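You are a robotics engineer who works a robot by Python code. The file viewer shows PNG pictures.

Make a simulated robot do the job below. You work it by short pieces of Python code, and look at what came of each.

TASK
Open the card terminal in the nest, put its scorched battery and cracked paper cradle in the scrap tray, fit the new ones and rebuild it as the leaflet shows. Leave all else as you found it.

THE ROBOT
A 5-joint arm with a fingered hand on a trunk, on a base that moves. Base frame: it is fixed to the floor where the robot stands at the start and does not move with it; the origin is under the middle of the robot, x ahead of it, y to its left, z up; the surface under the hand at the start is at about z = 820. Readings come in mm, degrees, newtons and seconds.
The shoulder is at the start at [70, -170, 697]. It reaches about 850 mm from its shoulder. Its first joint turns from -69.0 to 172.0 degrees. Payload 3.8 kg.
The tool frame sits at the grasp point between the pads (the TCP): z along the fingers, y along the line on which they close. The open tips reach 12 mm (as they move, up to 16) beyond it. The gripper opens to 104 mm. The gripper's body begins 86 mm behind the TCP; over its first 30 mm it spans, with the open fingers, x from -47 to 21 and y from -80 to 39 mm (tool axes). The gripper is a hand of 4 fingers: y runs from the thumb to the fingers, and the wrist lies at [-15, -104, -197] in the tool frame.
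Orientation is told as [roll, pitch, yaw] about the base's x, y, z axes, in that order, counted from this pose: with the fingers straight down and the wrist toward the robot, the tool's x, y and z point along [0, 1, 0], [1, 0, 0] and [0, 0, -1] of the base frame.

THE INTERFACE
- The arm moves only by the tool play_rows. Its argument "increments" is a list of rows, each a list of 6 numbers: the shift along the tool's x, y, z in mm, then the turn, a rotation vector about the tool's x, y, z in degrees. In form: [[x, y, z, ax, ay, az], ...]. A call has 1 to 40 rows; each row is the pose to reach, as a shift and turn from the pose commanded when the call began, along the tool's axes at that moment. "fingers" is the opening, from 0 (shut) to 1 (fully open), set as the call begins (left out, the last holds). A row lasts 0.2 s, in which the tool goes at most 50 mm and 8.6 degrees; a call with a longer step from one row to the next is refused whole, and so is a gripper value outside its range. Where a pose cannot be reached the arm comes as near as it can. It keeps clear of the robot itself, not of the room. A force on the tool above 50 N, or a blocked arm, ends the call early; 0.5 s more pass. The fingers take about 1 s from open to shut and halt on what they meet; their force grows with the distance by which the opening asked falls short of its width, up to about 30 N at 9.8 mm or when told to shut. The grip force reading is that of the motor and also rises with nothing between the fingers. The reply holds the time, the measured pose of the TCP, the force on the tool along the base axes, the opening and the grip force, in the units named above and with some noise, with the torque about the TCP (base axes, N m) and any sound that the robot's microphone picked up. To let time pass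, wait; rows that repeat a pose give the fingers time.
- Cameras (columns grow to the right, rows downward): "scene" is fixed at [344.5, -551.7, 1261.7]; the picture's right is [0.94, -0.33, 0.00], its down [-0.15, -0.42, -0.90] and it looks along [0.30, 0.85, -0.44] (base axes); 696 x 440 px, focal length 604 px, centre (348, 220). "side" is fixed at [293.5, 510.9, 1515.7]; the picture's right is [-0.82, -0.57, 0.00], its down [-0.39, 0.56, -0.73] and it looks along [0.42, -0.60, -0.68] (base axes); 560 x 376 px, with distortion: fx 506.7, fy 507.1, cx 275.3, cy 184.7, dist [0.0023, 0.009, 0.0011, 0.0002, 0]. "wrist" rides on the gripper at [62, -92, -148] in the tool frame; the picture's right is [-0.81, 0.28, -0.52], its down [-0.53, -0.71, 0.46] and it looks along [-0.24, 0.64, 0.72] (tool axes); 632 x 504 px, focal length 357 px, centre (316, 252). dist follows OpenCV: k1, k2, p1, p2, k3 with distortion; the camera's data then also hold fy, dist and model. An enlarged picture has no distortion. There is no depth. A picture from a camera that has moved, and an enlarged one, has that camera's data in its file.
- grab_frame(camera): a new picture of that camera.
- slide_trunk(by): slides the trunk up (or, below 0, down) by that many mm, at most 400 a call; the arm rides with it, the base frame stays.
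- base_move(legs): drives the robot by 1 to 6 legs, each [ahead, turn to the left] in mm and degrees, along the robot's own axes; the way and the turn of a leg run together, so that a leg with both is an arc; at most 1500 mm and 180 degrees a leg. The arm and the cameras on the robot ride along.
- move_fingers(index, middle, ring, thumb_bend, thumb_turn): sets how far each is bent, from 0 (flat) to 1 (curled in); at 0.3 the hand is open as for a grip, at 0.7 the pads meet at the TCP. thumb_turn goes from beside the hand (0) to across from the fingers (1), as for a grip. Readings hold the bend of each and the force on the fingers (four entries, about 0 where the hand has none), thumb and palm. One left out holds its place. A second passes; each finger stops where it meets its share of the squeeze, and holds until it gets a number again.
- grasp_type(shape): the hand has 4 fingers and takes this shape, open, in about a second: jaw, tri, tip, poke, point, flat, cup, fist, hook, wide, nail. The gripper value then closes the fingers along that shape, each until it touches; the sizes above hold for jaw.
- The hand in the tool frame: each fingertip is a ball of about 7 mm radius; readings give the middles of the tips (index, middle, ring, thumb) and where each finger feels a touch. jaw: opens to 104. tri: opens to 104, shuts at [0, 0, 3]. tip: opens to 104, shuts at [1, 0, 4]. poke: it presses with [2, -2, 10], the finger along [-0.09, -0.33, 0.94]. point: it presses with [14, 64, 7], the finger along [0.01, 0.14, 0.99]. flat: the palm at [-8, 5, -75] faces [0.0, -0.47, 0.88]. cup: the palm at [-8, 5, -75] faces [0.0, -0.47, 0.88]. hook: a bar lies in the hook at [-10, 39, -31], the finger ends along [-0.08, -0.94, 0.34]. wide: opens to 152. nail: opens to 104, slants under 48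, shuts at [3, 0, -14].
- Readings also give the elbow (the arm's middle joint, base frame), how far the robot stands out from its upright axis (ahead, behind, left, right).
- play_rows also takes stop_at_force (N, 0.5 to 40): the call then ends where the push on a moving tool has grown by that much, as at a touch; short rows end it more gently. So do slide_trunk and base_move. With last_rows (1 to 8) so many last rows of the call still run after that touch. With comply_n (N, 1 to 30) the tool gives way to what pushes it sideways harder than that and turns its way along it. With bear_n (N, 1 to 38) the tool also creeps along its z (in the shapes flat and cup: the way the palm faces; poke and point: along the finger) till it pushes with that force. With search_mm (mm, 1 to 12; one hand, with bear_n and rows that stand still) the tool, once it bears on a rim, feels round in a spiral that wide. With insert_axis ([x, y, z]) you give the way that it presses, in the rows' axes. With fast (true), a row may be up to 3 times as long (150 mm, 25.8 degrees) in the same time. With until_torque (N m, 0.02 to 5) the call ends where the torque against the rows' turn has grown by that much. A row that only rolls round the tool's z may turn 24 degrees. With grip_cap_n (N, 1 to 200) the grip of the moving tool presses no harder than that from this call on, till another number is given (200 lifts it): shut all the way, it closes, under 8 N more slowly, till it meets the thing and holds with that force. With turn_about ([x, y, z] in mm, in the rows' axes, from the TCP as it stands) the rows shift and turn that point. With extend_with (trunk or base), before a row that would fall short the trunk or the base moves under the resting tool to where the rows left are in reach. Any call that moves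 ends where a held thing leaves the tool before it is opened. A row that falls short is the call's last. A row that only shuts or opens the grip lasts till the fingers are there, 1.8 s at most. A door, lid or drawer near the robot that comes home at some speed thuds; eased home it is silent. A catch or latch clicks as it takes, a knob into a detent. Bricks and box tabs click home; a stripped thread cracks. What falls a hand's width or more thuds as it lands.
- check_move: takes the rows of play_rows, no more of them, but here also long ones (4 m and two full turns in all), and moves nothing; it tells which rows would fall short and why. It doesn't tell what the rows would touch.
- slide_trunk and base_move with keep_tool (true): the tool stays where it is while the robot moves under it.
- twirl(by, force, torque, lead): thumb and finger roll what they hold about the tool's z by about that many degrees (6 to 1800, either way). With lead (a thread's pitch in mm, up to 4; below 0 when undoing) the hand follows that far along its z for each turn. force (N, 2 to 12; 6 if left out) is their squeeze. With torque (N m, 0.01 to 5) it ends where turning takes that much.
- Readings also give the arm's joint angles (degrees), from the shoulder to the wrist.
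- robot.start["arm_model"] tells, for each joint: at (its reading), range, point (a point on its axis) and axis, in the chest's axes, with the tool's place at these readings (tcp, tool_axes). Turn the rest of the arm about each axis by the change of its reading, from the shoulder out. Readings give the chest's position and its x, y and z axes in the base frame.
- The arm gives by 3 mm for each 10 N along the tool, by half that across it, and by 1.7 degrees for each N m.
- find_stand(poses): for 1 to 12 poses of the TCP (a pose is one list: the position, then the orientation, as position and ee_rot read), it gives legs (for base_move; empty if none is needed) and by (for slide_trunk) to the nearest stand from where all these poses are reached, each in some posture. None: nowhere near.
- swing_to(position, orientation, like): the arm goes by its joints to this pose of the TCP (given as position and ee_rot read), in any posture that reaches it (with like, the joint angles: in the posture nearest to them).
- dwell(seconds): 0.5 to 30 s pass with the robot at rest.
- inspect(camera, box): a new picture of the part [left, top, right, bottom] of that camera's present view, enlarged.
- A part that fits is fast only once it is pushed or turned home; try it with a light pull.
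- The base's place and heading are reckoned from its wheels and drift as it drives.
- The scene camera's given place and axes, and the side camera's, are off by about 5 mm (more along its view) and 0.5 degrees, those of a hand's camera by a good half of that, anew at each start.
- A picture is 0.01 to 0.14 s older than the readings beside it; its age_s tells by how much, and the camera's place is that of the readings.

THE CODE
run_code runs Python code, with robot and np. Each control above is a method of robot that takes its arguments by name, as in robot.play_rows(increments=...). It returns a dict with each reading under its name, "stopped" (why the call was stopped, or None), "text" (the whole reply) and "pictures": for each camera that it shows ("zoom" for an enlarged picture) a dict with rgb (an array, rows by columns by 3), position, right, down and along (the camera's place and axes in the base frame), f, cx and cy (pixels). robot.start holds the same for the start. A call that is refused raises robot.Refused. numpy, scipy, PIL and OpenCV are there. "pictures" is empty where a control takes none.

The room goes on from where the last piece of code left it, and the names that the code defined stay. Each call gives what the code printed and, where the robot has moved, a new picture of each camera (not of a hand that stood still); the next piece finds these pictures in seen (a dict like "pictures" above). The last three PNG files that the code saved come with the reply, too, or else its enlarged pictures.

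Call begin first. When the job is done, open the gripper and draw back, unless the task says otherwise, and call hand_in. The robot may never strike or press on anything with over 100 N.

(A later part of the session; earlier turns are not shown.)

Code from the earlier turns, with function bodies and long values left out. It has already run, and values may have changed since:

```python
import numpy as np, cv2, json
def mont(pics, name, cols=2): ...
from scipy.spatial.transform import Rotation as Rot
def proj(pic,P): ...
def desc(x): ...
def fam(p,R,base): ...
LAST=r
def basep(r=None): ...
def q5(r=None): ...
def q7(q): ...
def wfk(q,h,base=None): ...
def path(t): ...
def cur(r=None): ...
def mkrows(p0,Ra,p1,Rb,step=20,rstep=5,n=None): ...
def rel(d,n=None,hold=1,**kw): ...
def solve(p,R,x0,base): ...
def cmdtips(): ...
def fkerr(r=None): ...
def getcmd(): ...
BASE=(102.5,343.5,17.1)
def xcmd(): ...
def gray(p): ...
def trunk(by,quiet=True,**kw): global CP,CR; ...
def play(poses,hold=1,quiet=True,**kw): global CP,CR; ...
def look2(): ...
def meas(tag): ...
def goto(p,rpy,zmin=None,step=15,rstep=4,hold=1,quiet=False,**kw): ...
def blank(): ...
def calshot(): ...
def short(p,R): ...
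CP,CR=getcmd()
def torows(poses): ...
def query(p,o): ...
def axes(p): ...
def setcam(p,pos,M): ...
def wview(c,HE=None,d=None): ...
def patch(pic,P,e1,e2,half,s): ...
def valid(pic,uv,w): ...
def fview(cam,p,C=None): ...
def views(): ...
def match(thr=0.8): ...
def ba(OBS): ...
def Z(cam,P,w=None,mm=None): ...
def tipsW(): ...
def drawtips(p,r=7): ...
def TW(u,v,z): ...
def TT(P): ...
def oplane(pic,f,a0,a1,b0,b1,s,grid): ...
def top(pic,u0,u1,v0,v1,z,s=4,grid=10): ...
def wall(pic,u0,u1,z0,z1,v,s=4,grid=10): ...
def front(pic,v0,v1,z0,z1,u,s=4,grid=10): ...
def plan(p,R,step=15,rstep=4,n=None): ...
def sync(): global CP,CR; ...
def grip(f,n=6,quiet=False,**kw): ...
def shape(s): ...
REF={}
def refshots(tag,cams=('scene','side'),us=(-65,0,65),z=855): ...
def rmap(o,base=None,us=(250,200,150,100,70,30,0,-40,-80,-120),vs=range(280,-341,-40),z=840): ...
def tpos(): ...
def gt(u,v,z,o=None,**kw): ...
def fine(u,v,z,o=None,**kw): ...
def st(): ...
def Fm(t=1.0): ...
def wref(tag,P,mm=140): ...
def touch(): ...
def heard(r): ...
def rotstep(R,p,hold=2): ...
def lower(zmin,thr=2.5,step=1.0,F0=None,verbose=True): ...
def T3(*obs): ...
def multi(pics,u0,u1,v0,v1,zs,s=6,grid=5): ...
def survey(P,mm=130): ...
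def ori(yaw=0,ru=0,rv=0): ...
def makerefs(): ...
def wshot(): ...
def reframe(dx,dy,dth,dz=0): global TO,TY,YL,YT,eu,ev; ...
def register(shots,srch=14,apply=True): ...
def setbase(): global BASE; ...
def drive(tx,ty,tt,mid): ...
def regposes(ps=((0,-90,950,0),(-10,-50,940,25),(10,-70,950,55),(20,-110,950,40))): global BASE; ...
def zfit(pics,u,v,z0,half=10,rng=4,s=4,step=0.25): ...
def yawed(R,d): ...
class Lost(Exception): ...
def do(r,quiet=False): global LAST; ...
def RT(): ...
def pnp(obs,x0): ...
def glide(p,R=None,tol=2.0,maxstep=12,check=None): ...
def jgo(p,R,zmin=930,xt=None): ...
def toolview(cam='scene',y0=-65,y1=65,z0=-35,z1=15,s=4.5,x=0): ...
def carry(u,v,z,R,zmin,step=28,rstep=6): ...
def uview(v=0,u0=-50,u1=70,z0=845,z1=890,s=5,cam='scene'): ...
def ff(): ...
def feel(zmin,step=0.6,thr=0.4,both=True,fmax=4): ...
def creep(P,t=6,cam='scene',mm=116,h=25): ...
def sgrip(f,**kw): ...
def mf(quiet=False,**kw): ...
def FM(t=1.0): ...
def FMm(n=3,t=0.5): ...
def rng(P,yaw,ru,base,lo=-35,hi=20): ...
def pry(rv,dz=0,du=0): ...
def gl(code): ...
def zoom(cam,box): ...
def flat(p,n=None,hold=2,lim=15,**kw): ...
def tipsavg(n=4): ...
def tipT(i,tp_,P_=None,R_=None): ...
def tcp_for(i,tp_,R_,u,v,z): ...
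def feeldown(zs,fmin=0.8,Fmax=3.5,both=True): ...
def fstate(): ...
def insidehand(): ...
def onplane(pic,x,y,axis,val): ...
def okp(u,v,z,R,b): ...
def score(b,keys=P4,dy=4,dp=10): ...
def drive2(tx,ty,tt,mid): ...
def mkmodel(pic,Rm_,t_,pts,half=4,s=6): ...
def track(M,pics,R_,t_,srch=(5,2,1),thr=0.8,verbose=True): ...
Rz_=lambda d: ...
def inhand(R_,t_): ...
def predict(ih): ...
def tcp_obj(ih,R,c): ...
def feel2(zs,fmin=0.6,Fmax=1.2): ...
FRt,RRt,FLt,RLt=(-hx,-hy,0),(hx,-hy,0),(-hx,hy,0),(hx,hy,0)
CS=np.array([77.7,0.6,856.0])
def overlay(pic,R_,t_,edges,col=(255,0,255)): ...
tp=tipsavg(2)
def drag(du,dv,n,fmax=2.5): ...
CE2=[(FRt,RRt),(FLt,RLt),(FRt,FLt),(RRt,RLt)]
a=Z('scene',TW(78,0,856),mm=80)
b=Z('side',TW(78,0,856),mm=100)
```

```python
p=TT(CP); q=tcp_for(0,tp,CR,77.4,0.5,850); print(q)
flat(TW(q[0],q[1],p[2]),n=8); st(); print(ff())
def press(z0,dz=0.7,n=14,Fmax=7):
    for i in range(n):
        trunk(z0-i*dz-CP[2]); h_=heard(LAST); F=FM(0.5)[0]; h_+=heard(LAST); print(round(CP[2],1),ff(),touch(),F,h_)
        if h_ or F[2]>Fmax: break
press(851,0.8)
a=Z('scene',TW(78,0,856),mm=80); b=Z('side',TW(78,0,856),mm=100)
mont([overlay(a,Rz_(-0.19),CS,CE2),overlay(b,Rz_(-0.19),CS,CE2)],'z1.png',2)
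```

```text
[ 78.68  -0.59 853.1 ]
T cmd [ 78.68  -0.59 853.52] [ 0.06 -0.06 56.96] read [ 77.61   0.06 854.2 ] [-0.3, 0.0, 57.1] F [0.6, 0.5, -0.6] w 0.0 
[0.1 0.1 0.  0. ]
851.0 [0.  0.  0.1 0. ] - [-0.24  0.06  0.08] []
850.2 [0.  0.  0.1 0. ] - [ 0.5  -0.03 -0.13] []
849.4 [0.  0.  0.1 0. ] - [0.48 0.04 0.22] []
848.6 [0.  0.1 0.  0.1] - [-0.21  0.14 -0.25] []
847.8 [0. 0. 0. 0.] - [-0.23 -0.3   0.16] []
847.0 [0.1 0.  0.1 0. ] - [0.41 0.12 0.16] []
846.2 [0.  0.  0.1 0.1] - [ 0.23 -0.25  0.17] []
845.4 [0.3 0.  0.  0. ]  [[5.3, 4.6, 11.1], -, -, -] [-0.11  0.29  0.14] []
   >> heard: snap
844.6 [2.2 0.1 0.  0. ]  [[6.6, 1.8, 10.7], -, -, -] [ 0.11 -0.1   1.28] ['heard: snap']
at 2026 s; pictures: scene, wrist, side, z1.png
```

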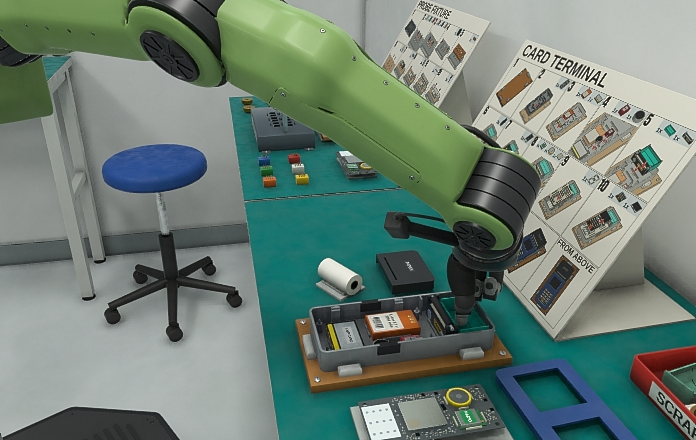

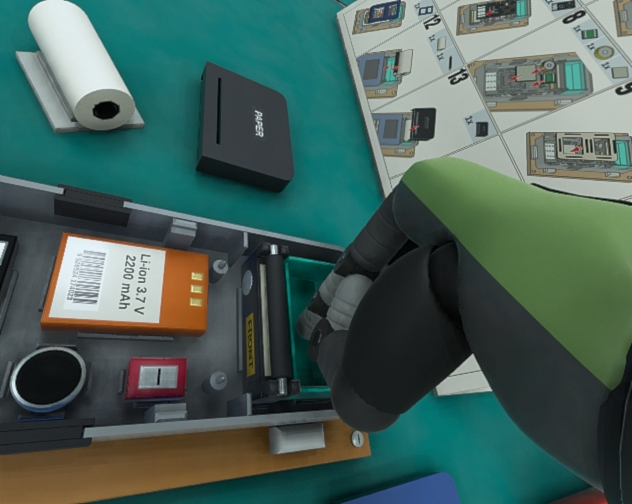

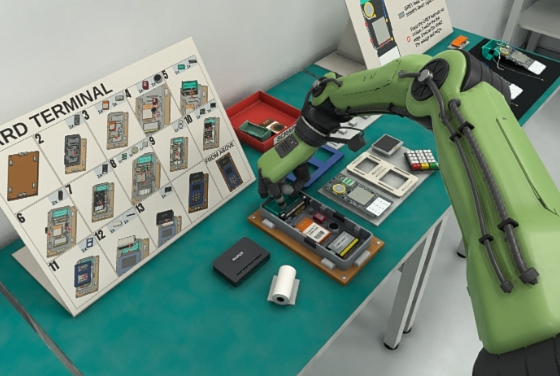

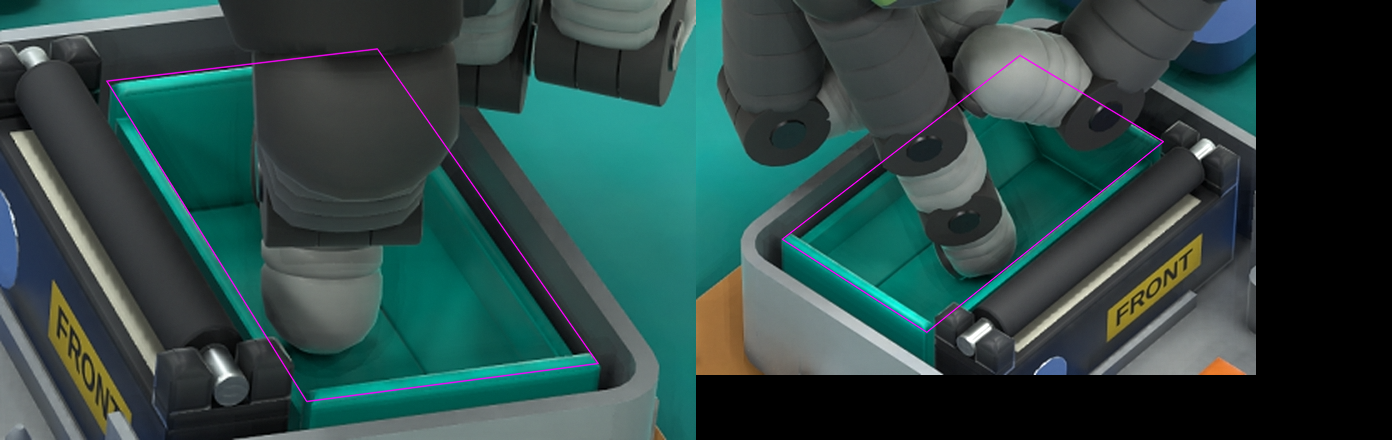

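```python
press(844.0,0.6,n=2,Fmax=4)
trunk(8); trunk(70)
shape('jaw')
fine(10,-50,930,ori(40),zmin=920)
w=Z('wrist',TW(10,0,845),mm=230); REF['newparts']=w
a=Z('scene',TW(0,0,850),mm=230)
mont([w,a],'z1.png',2)
for p in [(-13.4,-124.6,827.7,0),(0.85,-211,825,0),(-46,-295,844,45),(33.5,-295,829,0),(-36,0,840,0)]:
    print(p,fam(TW(*p[:3]),ori(p[3]),BASE),fam(TW(*p[:3]),ori(p[3]),(129.4,238.7,10)))
```

```text
844.0 [2.4 0.  0.  0. ]  [[4.7, 2.8, 10.0], -, -, -] [-0.25 -0.43  2.24] []
843.4 [5.6 0.1 0.  0. ]  [[5.1, 4.7, 11.0], -, -, -] [-1.19 -0.82  5.47] []
T cmd [  9.89 -49.8  929.92] [ 0.02 -0.01 33.82] read [ 10.87 -49.52 929.3 ] [0.3, 0.1, 33.6] F [0.7, -0.1, 0.5] w 98.4 
(-13.4, -124.6, 827.7, 0) [ -52.21   76.24   62.92   10.25   98.53 1309.3 ] [ -54.84   94.28  109.22  -28.9   107.39 1264.2 ]
(0.85, -211, 825, 0) [ -53.65   80.93   41.69   31.76  103.43 1233.45] [ -54.08   89.8    91.77  -11.43  102.85 1277.16]
(-46, -295, 844, 45) None [ -56.88   88.98   60.18   46.68   65.21 1264.62]
(33.5, -295, 829, 0) None [ -54.7    93.49   72.95    7.37  106.59 1248.67]
(-36, 0, 840, 0) [ -51.17   72.94   88.5   -15.6    95.09 1349.72] [ -59.95  120.89  132.01  -53.28  134.44 1218.24]
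at 2041 s; pictures: scene, wrist, side, z1.png
```

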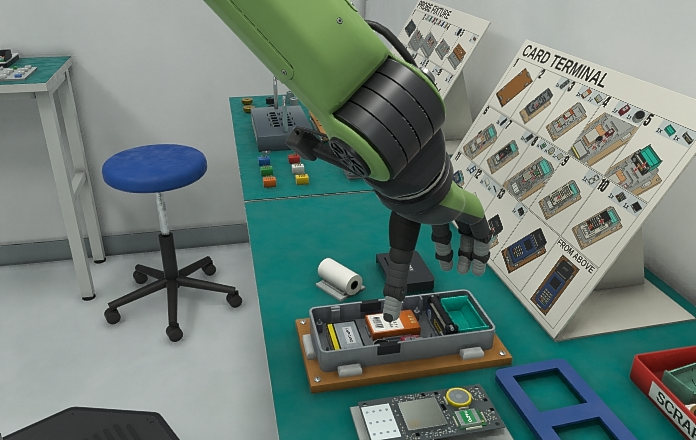

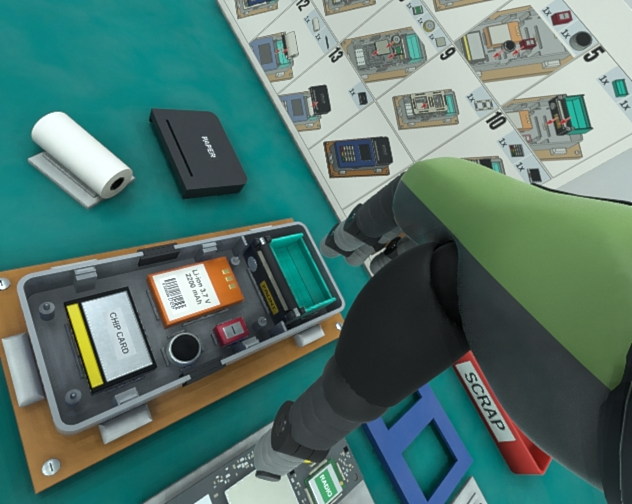

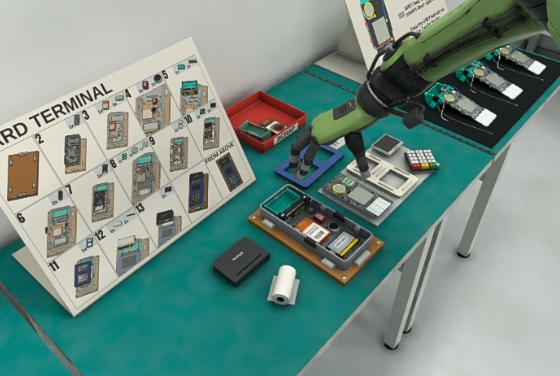

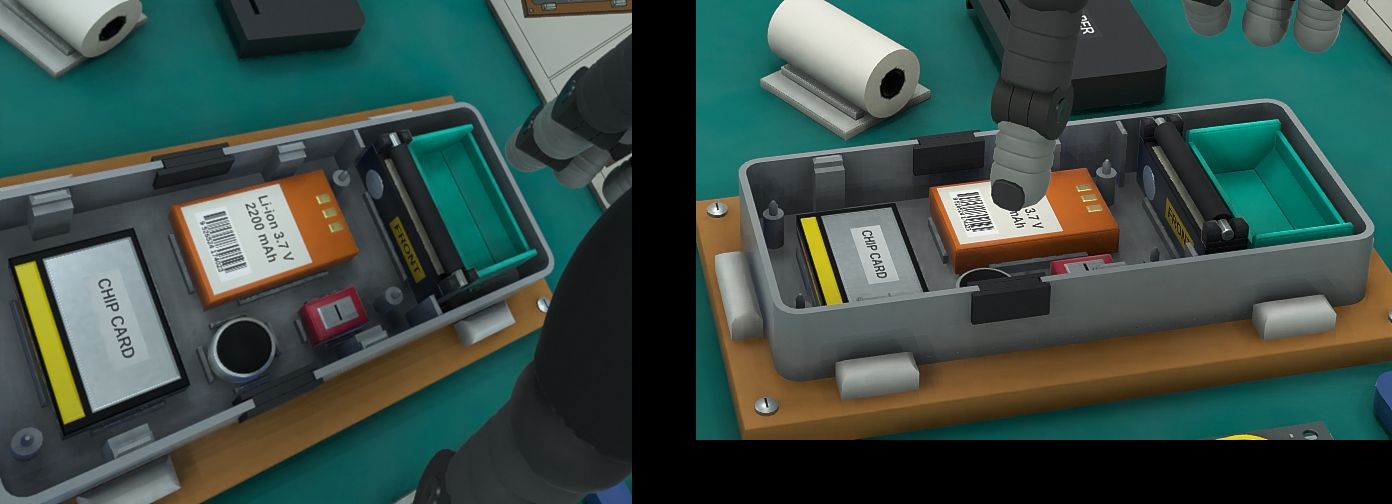

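```python
p1=Z('wrist',TW(-28,0,850),mm=170)
fine(-40,-50,935,ori(10),zmin=925); p2=Z('wrist',TW(-28,0,850),mm=170)
fine(-20,-175,925,ori(10),zmin=925); d1=Z('wrist',TW(-5,-124,835),mm=170)
fine(0,-175,925,ori(30),zmin=925); d2=Z('wrist',TW(-5,-124,835),mm=170)
mont([top(p1,-100,45,-40,40,848,s=4.7,grid=10),top(p2,-100,45,-40,40,848,s=4.7,grid=10),top(d1,-80,65,-165,-85,835.5,s=4.7,grid=10),top(d2,-80,65,-165,-85,835.5,s=4.7,grid=10)],'z1.png',2)
```

```text
T cmd [-39.97 -50.09 934.6 ] [-0.02  0.03  3.81] read [-41.16 -49.33 935.2 ] [0.1, 0.2, 3.8] F [0.2, 0.7, 0.0] w 98.4 
T cmd [ -19.95 -174.83  925.26] [ 0.06 -0.01  3.81] read [ -19.77 -173.35  925.1 ] [-0.1, 0.3, 3.8] F [0.4, -0.6, 0.6] w 98.4 
T cmd [  -0.11 -175.1   924.92] [ 0.02 -0.01 23.81] read [  -0.12 -174.54  926.  ] [-0.1, 0.1, 23.7] F [-0.5, -0.2, -0.2] w 98.4
at 2059 s; pictures: scene, wrist, side, z1.png
```

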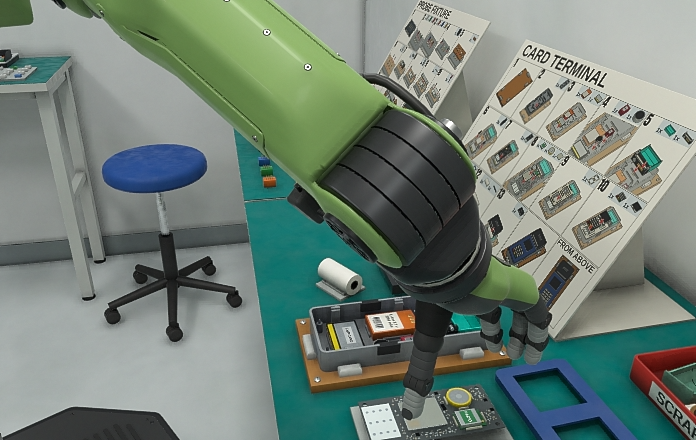

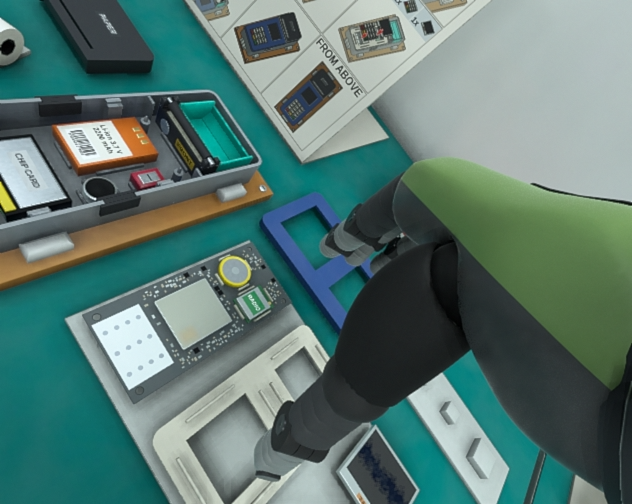

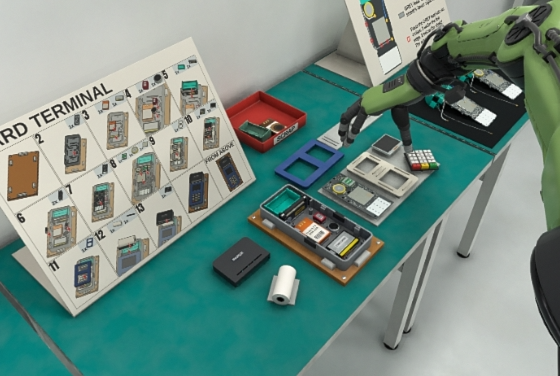

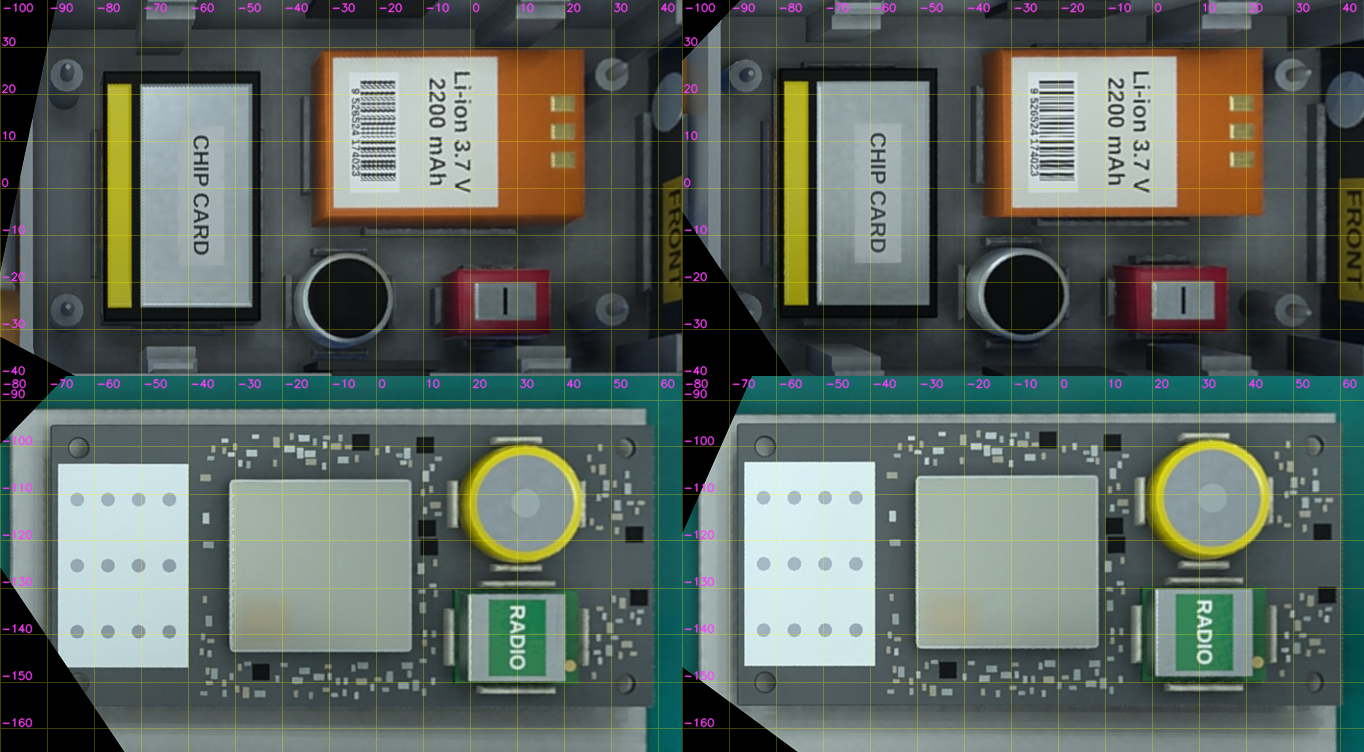

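```python
def px2T(x,y,u0,v1,s): return u0+x/s, v1-y/s
# triangulate holes to get the board plane
H=[]
for (x1,y1),(x2,y2) in [((79,447),(765,446)),((626,448),(1315,447)),((626,684),(1315,683))]:
    A=TW(*px2T(x1,y1-376,-80,-85,4.7),835.5); B=TW(*px2T(x2-682,y2-376,-80,-85,4.7),835.5)
    r=T3((d1,*proj(d1,A)),(d2,*proj(d2,B))); print(r); H.append(r[0])
mont([top(d1,-75,-45,-112,-90,836.5,s=14,grid=5),top(d1,35,65,-112,-90,836.5,s=14,grid=5),top(d1,35,65,-160,-138,836.5,s=14,grid=5)],'z1.png',3)
do(robot.play_rows(increments=[[0]*6],grip_cap_n=200),True)
shape('nail'); sgrip(0.35,quiet=True); robot.dwell(seconds=1); tp=tipsavg(2); print(tp.round(1),LAST['width'])
```

```text
(array([ -62.8, -100. ,  835.4]), array([0.4, 0.4]))
(array([  54.5, -100.1,  834.7]), array([0.6, 0.6]))
(array([  53.9, -150.5,  835.6]), array([0.6, 0.6]))
[[  2.5  25.1 -14. ]
 [ -9.4  -4.1 -46.1]
 [-25.4  -6.9 -55.3]
 [  1.3 -26.2 -15.1]] 37.0
at 2065 s; pictures: scene, wrist, side, z1.png
```

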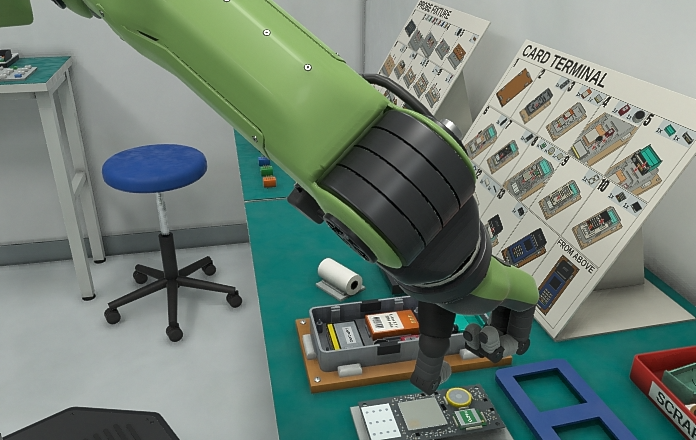

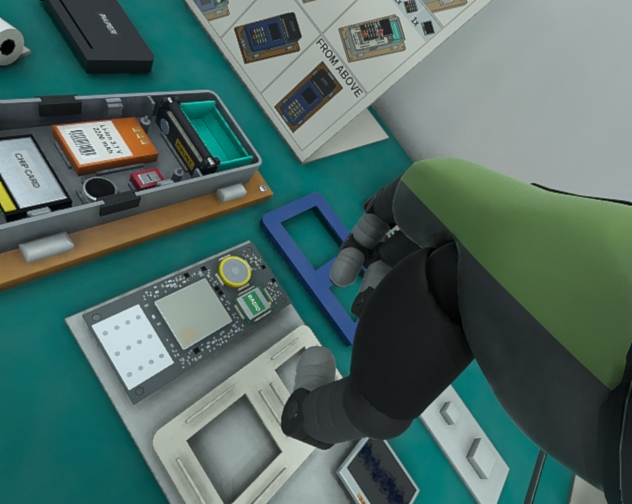

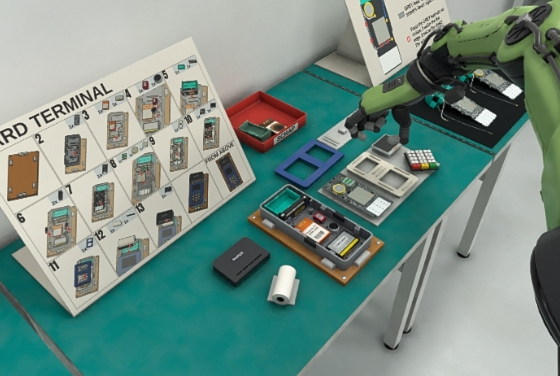

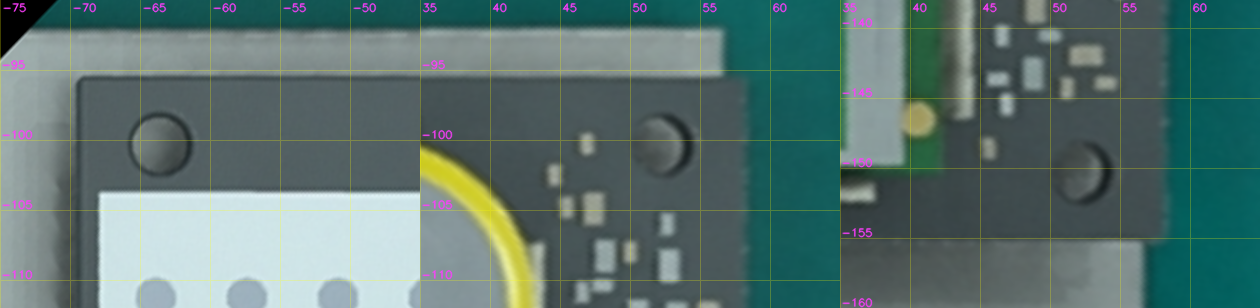

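```python
tD=np.array([-5.65,-125.35,836.5]); RD=Rz_(-0.05)
pts=[(-58,25,0),(58,25,0),(58,-25,0),(-58,14,0),(-51,0,0),(-45,14,0),(-58,-14,0),(-45,-14,0),(-38,0,0),(-36,20,0),(-36,-20,0),(-25,24,0),(-16,24,0),(-8,24,0),(2,25,0),(15,25,0),(-20,-24,0),(-12,-24,0),(-4,-24,0),(5,-24,0),(15,-24,0),(54,12,0),(58,7,0),(58,-8,0),(54,-15,0),(-31,8,0),(-31,-8,0)]
MD=mkmodel(d1,RD,tD,pts,half=3.5)
track(MD,[d2],RD,tD); track(MD,[d1,d2],RD,tD)
a=Z('scene',TW(-5,-125,836),mm=150); b=Z('side',TW(-5,-125,836),mm=150)
track(MD,[a,b],RD,tD,thr=0.7)
Rb=ori(0,0,-0.3)
fine(-13.2,-125.0,845,Rb,zmin=890)
feel2([838,834])
a=Z('scene',TW(-13,-125,838),mm=90); b=Z('side',TW(-13,-125,838),mm=100); w=Z('wrist',TW(-13,-122,838),mm=110)
track(MD,[w],RD,tD); 
mont([a,b,w],'z1.png',2)
```

```text
track n 27 med px 0.07 t [  -4.74 -125.15  836.99] rpy [-0.04 -0.11 -0.01]
track n 54 med px 1.14 t [  -4.73 -124.99  835.89] rpy [-0.37 -0.43 -0.1 ]
track n 48 med px 0.24 t [  -5.5  -124.73  836.2 ] rpy [-0.04 -0.18 -0.18]
T cmd [ -13.7  -125.25  845.12] [-0.02 -0.33 -6.18] read [ -13.31 -124.36  846.7 ] [0.1, -0.4, -6.5] F [0.2, 0.3, 0.2] w 37.0 
838.0 [0.  0.  0.  0.1] - [-0.3  -0.16 -0.36] []
834.0 [0.1 0.  0.  0. ] - [-0.26  0.06  0.08] []
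track n 8 med px 0.15 t [  -5.73 -125.17  837.77] rpy [-0.89 -0.1  -0.13]
at 2077 s; pictures: scene, wrist, side, z1.png
```

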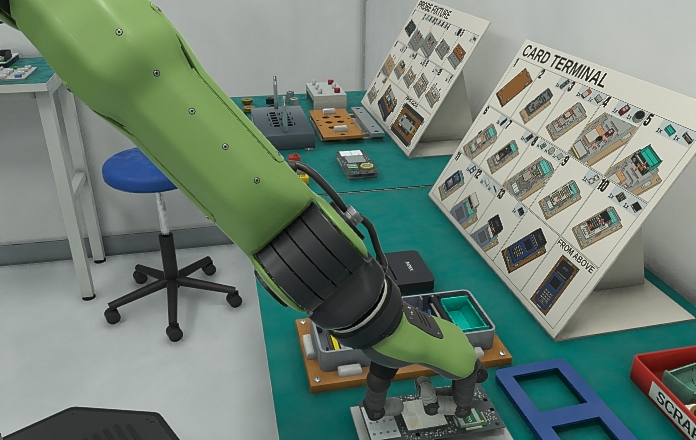

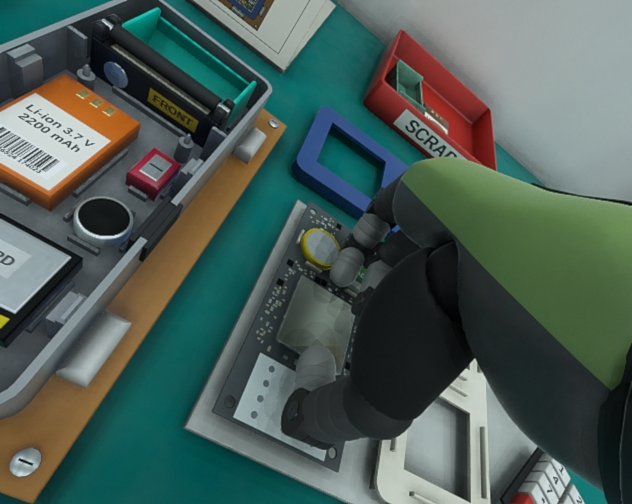

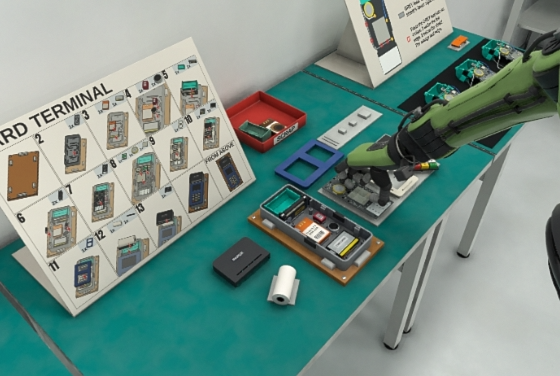

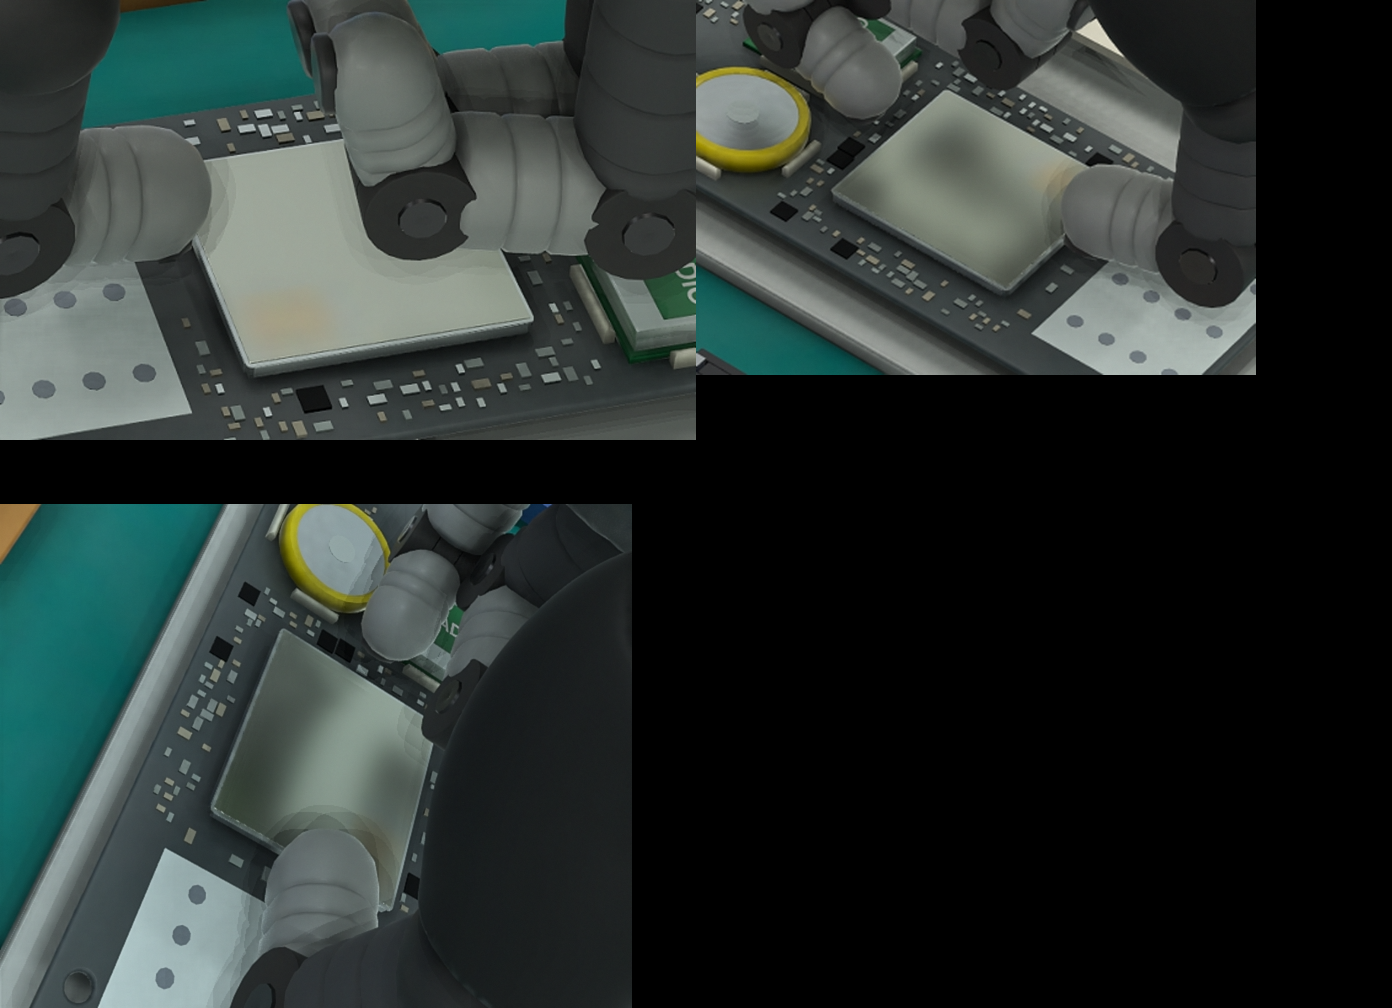

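```python
feeldown([831,829.5,828.5,827.7,827,826.3,825.6,825,824.4],fmin=1.3,Fmax=3.2)
a=Z('scene',TW(-13,-125,838),mm=90); b=Z('side',TW(-13,-125,838),mm=100)
mont([a,b],'z1.png',2)
```

```text
831.0 [0. 0. 0. 0.] - [ 0.25  0.22 -0.59] []
829.5 [0.  0.1 0.  0. ] - [-0.47  0.01  0.36] []
828.5 [0.1 0.1 0.  0. ] - [-0.12  0.19  0.15] []
827.7 [0. 0. 0. 0.] - [-0.14 -0.12  0.11] []
827.0 [1.7 0.  0.  0. ]  [[5.0, 24.2, -8.0], -, -, -] [ 0.05 -0.37  1.87] []
826.3 [1.8 0.1 0.  0. ]  [[4.6, 22.5, -7.2], -, -, -] [-0.46  0.07  2.46] []
825.6 [4. 0. 0. 0.]  [[4.9, 24.7, -8.0], -, -, -] [ 0.23 -0.57  3.77] []
at 2085 s; pictures: scene, wrist, side, z1.png
```

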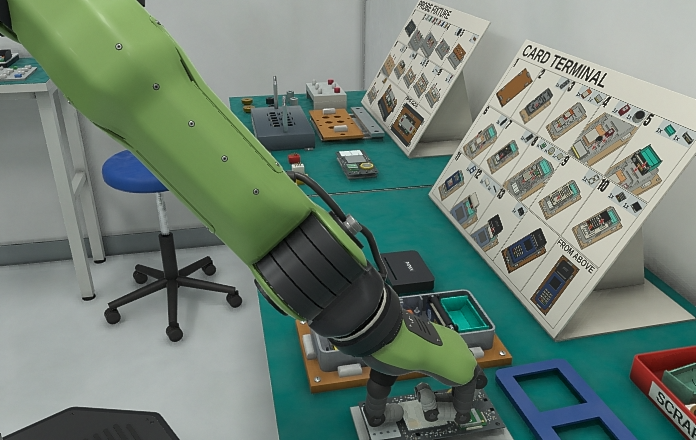

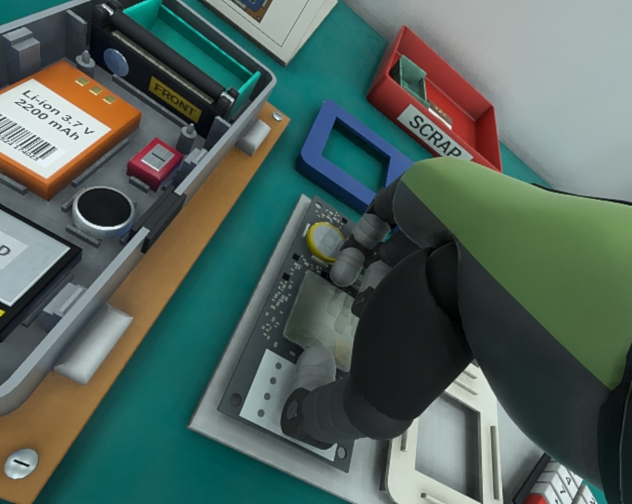

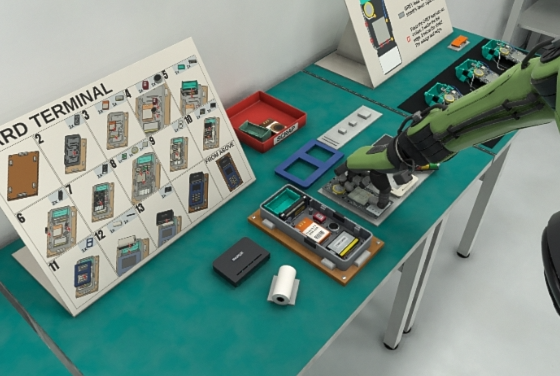

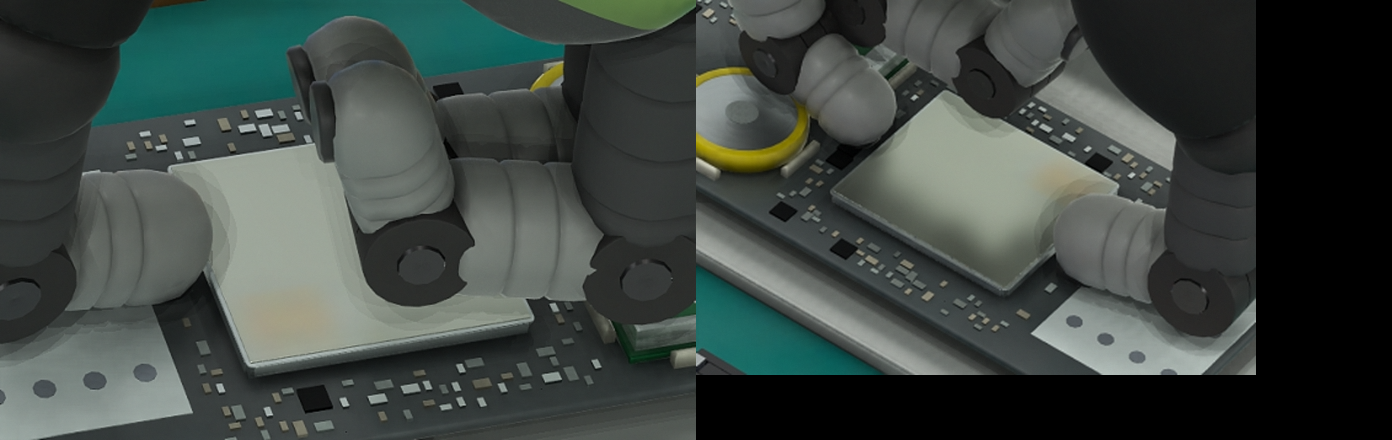

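```python
trunk(10); Rb=ori(0,0,-2.3)
fine(-13.6,-125.0,835,Rb,zmin=835,step=5,rstep=1)
feeldown([829,827.7,827,826.3,825.6,825,824.4],fmin=1.2,Fmax=3.5)
```

```text
T cmd [ -13.72 -124.75  834.87] [ 0.03 -2.3  -6.18] read [ -13.43 -125.08  836.4 ] [-0.1, -2.5, -6.0] F [0.0, 0.1, 0.0] w 36.8 
829.0 [0.1 0.  0.  0. ] - [ 0.4   0.07 -0.24] []
827.7 [0.  0.1 0.1 0. ] - [-0.11 -0.27  0.2 ] []
827.0 [0.  0.  0.  0.2] - [-0.1  -0.29  0.51] []
826.3 [0.  0.1 0.1 3.2]  [-, -, -, [-0.8, -27.6, -7.7]] [-0.18  0.03  3.07] []
825.6 [0.  0.1 0.1 3.8]  [-, -, -, [-0.5, -28.5, -7.1]] [-0.45 -0.79  3.35] []
825.0 [0.1 0.  0.  5.2]  [-, -, -, [-0.7, -27.6, -7.6]] [-0.42 -0.2   4.98] []
at 2094 s; pictures: scene, wrist, side
```

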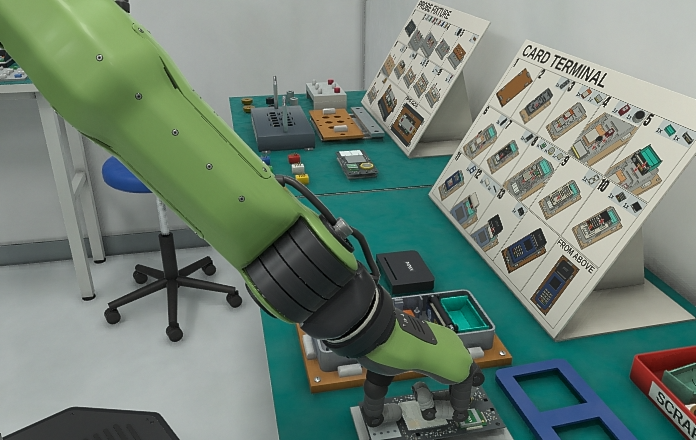

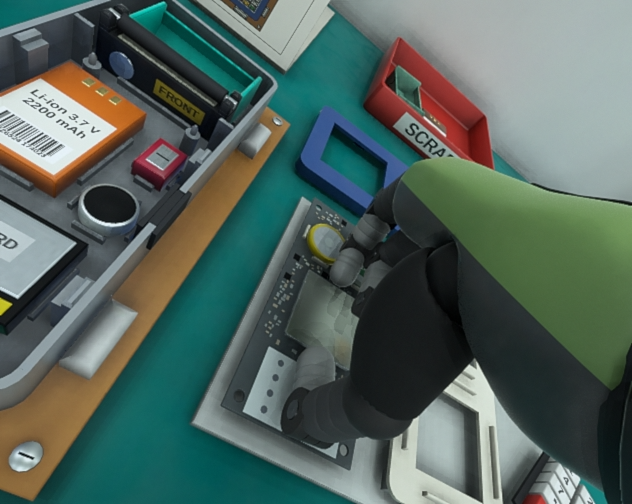

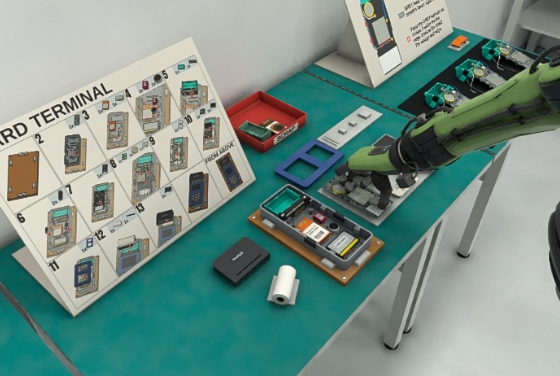

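```python
trunk(10); Rb=ori(0,0,-1.25)
fine(-13.5,-125.0,835,Rb,zmin=835,step=5,rstep=1)
feeldown([828,827,826.3,825.6,825,824.4],fmin=1.2,Fmax=3.8)
```

```text
T cmd [ -13.59 -124.92  835.28] [-0.01 -1.27 -6.2 ] read [ -12.46 -126.59  834.7 ] [0.1, -1.4, -6.0] F [-0.9, -0.5, 0.2] w 37.2 
828.0 [0.  0.  0.  0.1] - [ 0.59  0.23 -0.14] []
827.0 [0.3 0.  0.1 0.1]  [[4.2, 33.2, -9.6], -, -, -] [-0.23 -0.16  0.31] []
826.3 [0.4 0.  0.  0.5]  [[5.8, 22.0, -6.3], -, -, [0.4, -28.7, -6.8]] [0.34 0.07 1.23] []
825.6 [0.  0.  0.  2.7]  [-, -, -, [-1.3, -26.7, -6.7]] [-0.72  0.62  3.32] []
825.0 [1.  0.1 0.1 5. ]  [[5.1, 24.2, -6.5], -, -, [-0.5, -26.8, -8.7]] [-0.71  0.43  6.22] []
at 2103 s; pictures: scene, wrist, side
```

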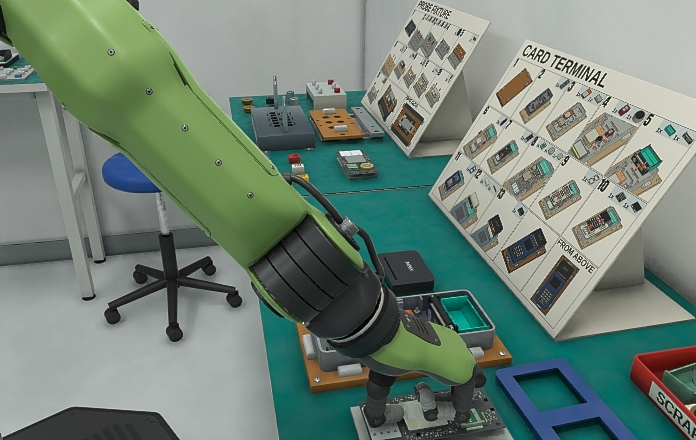

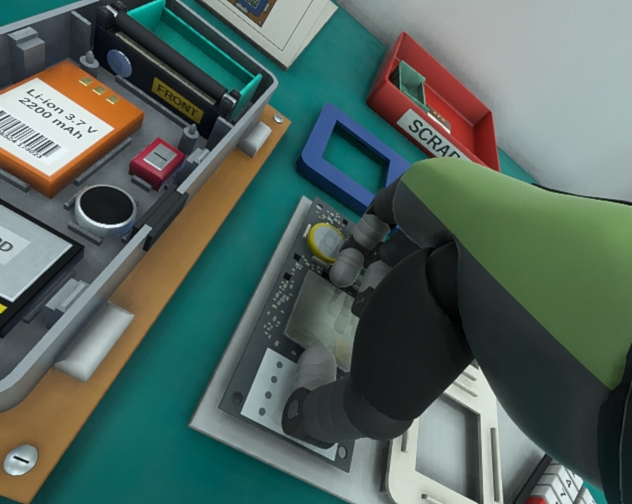

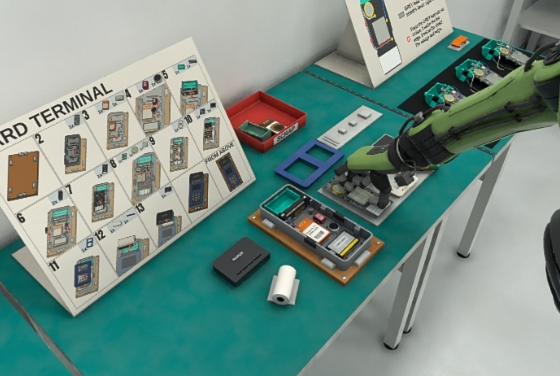

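```python
trunk(0.5); print(ff(),FM(0.5)[0])
r=grip(0,n=10,grip_cap_n=4); print(heard(r)); robot.dwell(seconds=1); F=FM(0.5)[0]; print(ff(),touch(),F,LAST['width'],LAST['fingertips'])
for dz in (1,1,1,1.5): trunk(dz); h_=heard(LAST); F=FM(0.5)[0]; print(round(CP[2],1),ff(),touch(),F,LAST['width'],h_)
a=Z('scene',TW(-5,-125,838),mm=150); b=Z('side',TW(-5,-125,838),mm=150); w=Z('wrist',TW(-13,-118,838),mm=150)
track(MD,[a,b],RD,tD+[0,0,2],thr=0.7)
mont([a,b],'z1.png',2)
```

```text
[0.5 0.  0.  3.2] [-0.06  0.08  4.44]
w 33.2 f 3.8 [4.4, 0.0, 0.0, 0.0, 5.5, 0.0] tips [[2.1, 23.5, -14.3], [-8.3, -3.7, -54.8], [-25.2, -5.2, -62.2], [1.9, -24.8, -15.4]] F [-0.5, 0.8, 4.4]
[]
[4.2 0.  0.1 5.6]  [[2.5, 18.3, -9.4], -, -, [1.7, -19.9, -9.5]] [-0.73  0.43  4.41] 33.2 [[2.1, 23.5, -14.3], [-8.3, -3.7, -54.8], [-25.2, -5.2, -62.2], [1.9, -24.8, -15.4]]
826.5 [3.9 0.  0.  3.5]  [[0.6, 19.3, -8.9], -, -, [-0.6, -19.2, -8.9]] [ 0.28 -1.13  2.89] 32.8 []
827.5 [3.3 0.  0.1 3.3]  [[0.8, 19.1, -8.8], -, -, [-0.4, -18.8, -8.4]] [-0.18 -0.11  1.4 ] 32.8 []
828.5 [4.3 0.  0.  3.3]  [[1.1, 19.2, -7.4], -, -, [0.5, -18.9, -7.9]] [-0.06 -0.33  0.  ] 31.4 []
830.0 [3.6 0.  0.  3.2]  [[-1.1, 17.1, -7.7], -, -, [-0.8, -19.0, -7.9]] [ 0.58 -0.09 -0.67] 31.3 []
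track n 32 med px 0.21 t [  -5.49 -124.64  837.64] rpy [-1.91 -1.06  0.76]
at 2112 s; pictures: scene, wrist, side, z1.png
```

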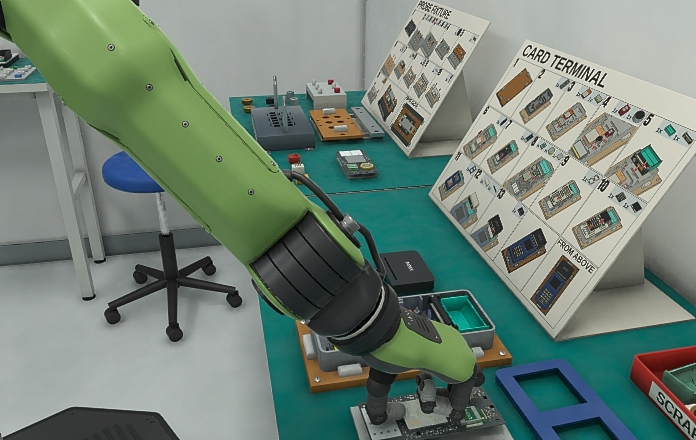

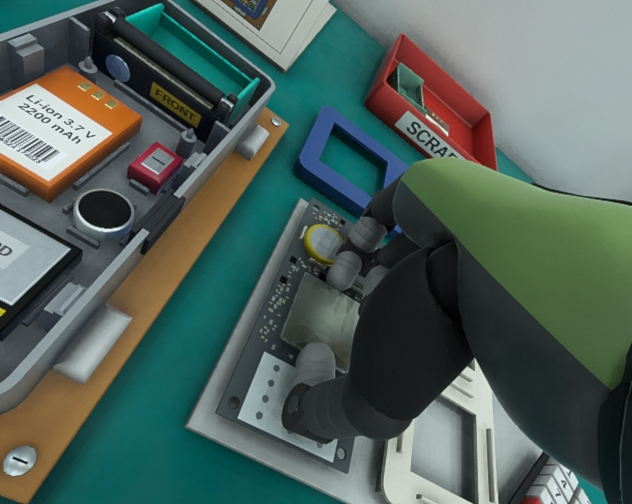

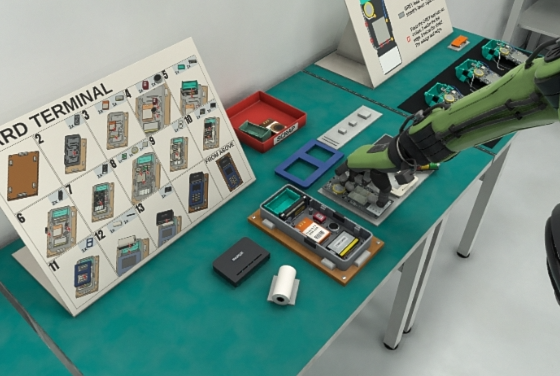

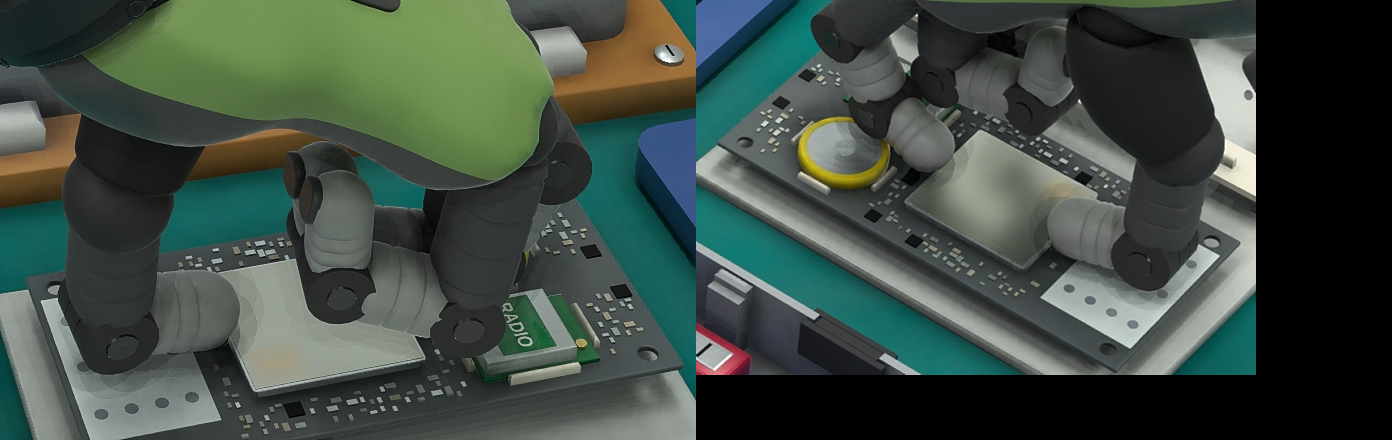

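```python
def look3(M,R_,t_,mm=150,thr=0.7,wrist=True):
    global a,b,w
    a=Z('scene',TW(*t_),mm=mm); b=Z('side',TW(*t_),mm=mm)
    R1,t1=track(M,[a,b],R_,t_,thr=thr)
    if wrist:
        w=Z('wrist',TW(*(t_+[-5,8,0])),mm=mm)
        try: track(M,[w],R1,t1,thr=thr)
        except Exception as e: print('wrist',e)
    return R1,t1
trunk(3); R1,t1=look3(MD,Rot.from_euler('xyz',[-2,-1,0.7],degrees=True).as_matrix(),tD+[0,0.7,4.3]); print(ff(),LAST['width'])
trunk(3); R1,t1=look3(MD,R1,t1+[0,0,3]); print(ff(),LAST['width'])
robot.dwell(seconds=4); R1,t1=look3(MD,R1,t1); print(ff(),touch(),TT(CP))
mont([a,b],'z1.png',2)
```

```text
track n 31 med px 0.19 t [  -5.95 -124.33  840.86] rpy [-5.43 -1.19  0.6 ]
track n 11 med px 0.05 t [  -6.08 -124.72  842.17] rpy [-5.19 -1.13  0.56]
[3.4 0.1 0.  2.9] 31.0
track n 31 med px 0.23 t [  -6.14 -124.72  843.96] rpy [-5.37 -1.09  0.63]
track n 11 med px 0.05 t [  -6.3  -124.68  844.36] rpy [-5.09 -1.21  0.6 ]
[3.3 0.  0.  3.1] 31.0
track n 32 med px 0.17 t [  -5.6  -124.7   843.71] rpy [-5.15  0.66 -1.66]
track n 11 med px 0.05 t [  -5.58 -124.71  844.45] rpy [-4.75  0.63 -1.69]
[3.3 0.  0.  3.1]  [[-2.2, 18.0, -8.3], -, -, [1.6, -19.6, -7.9]] [ -13.59 -124.92  836.  ]
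at 2117 s; pictures: scene, wrist, side, z1.png
```

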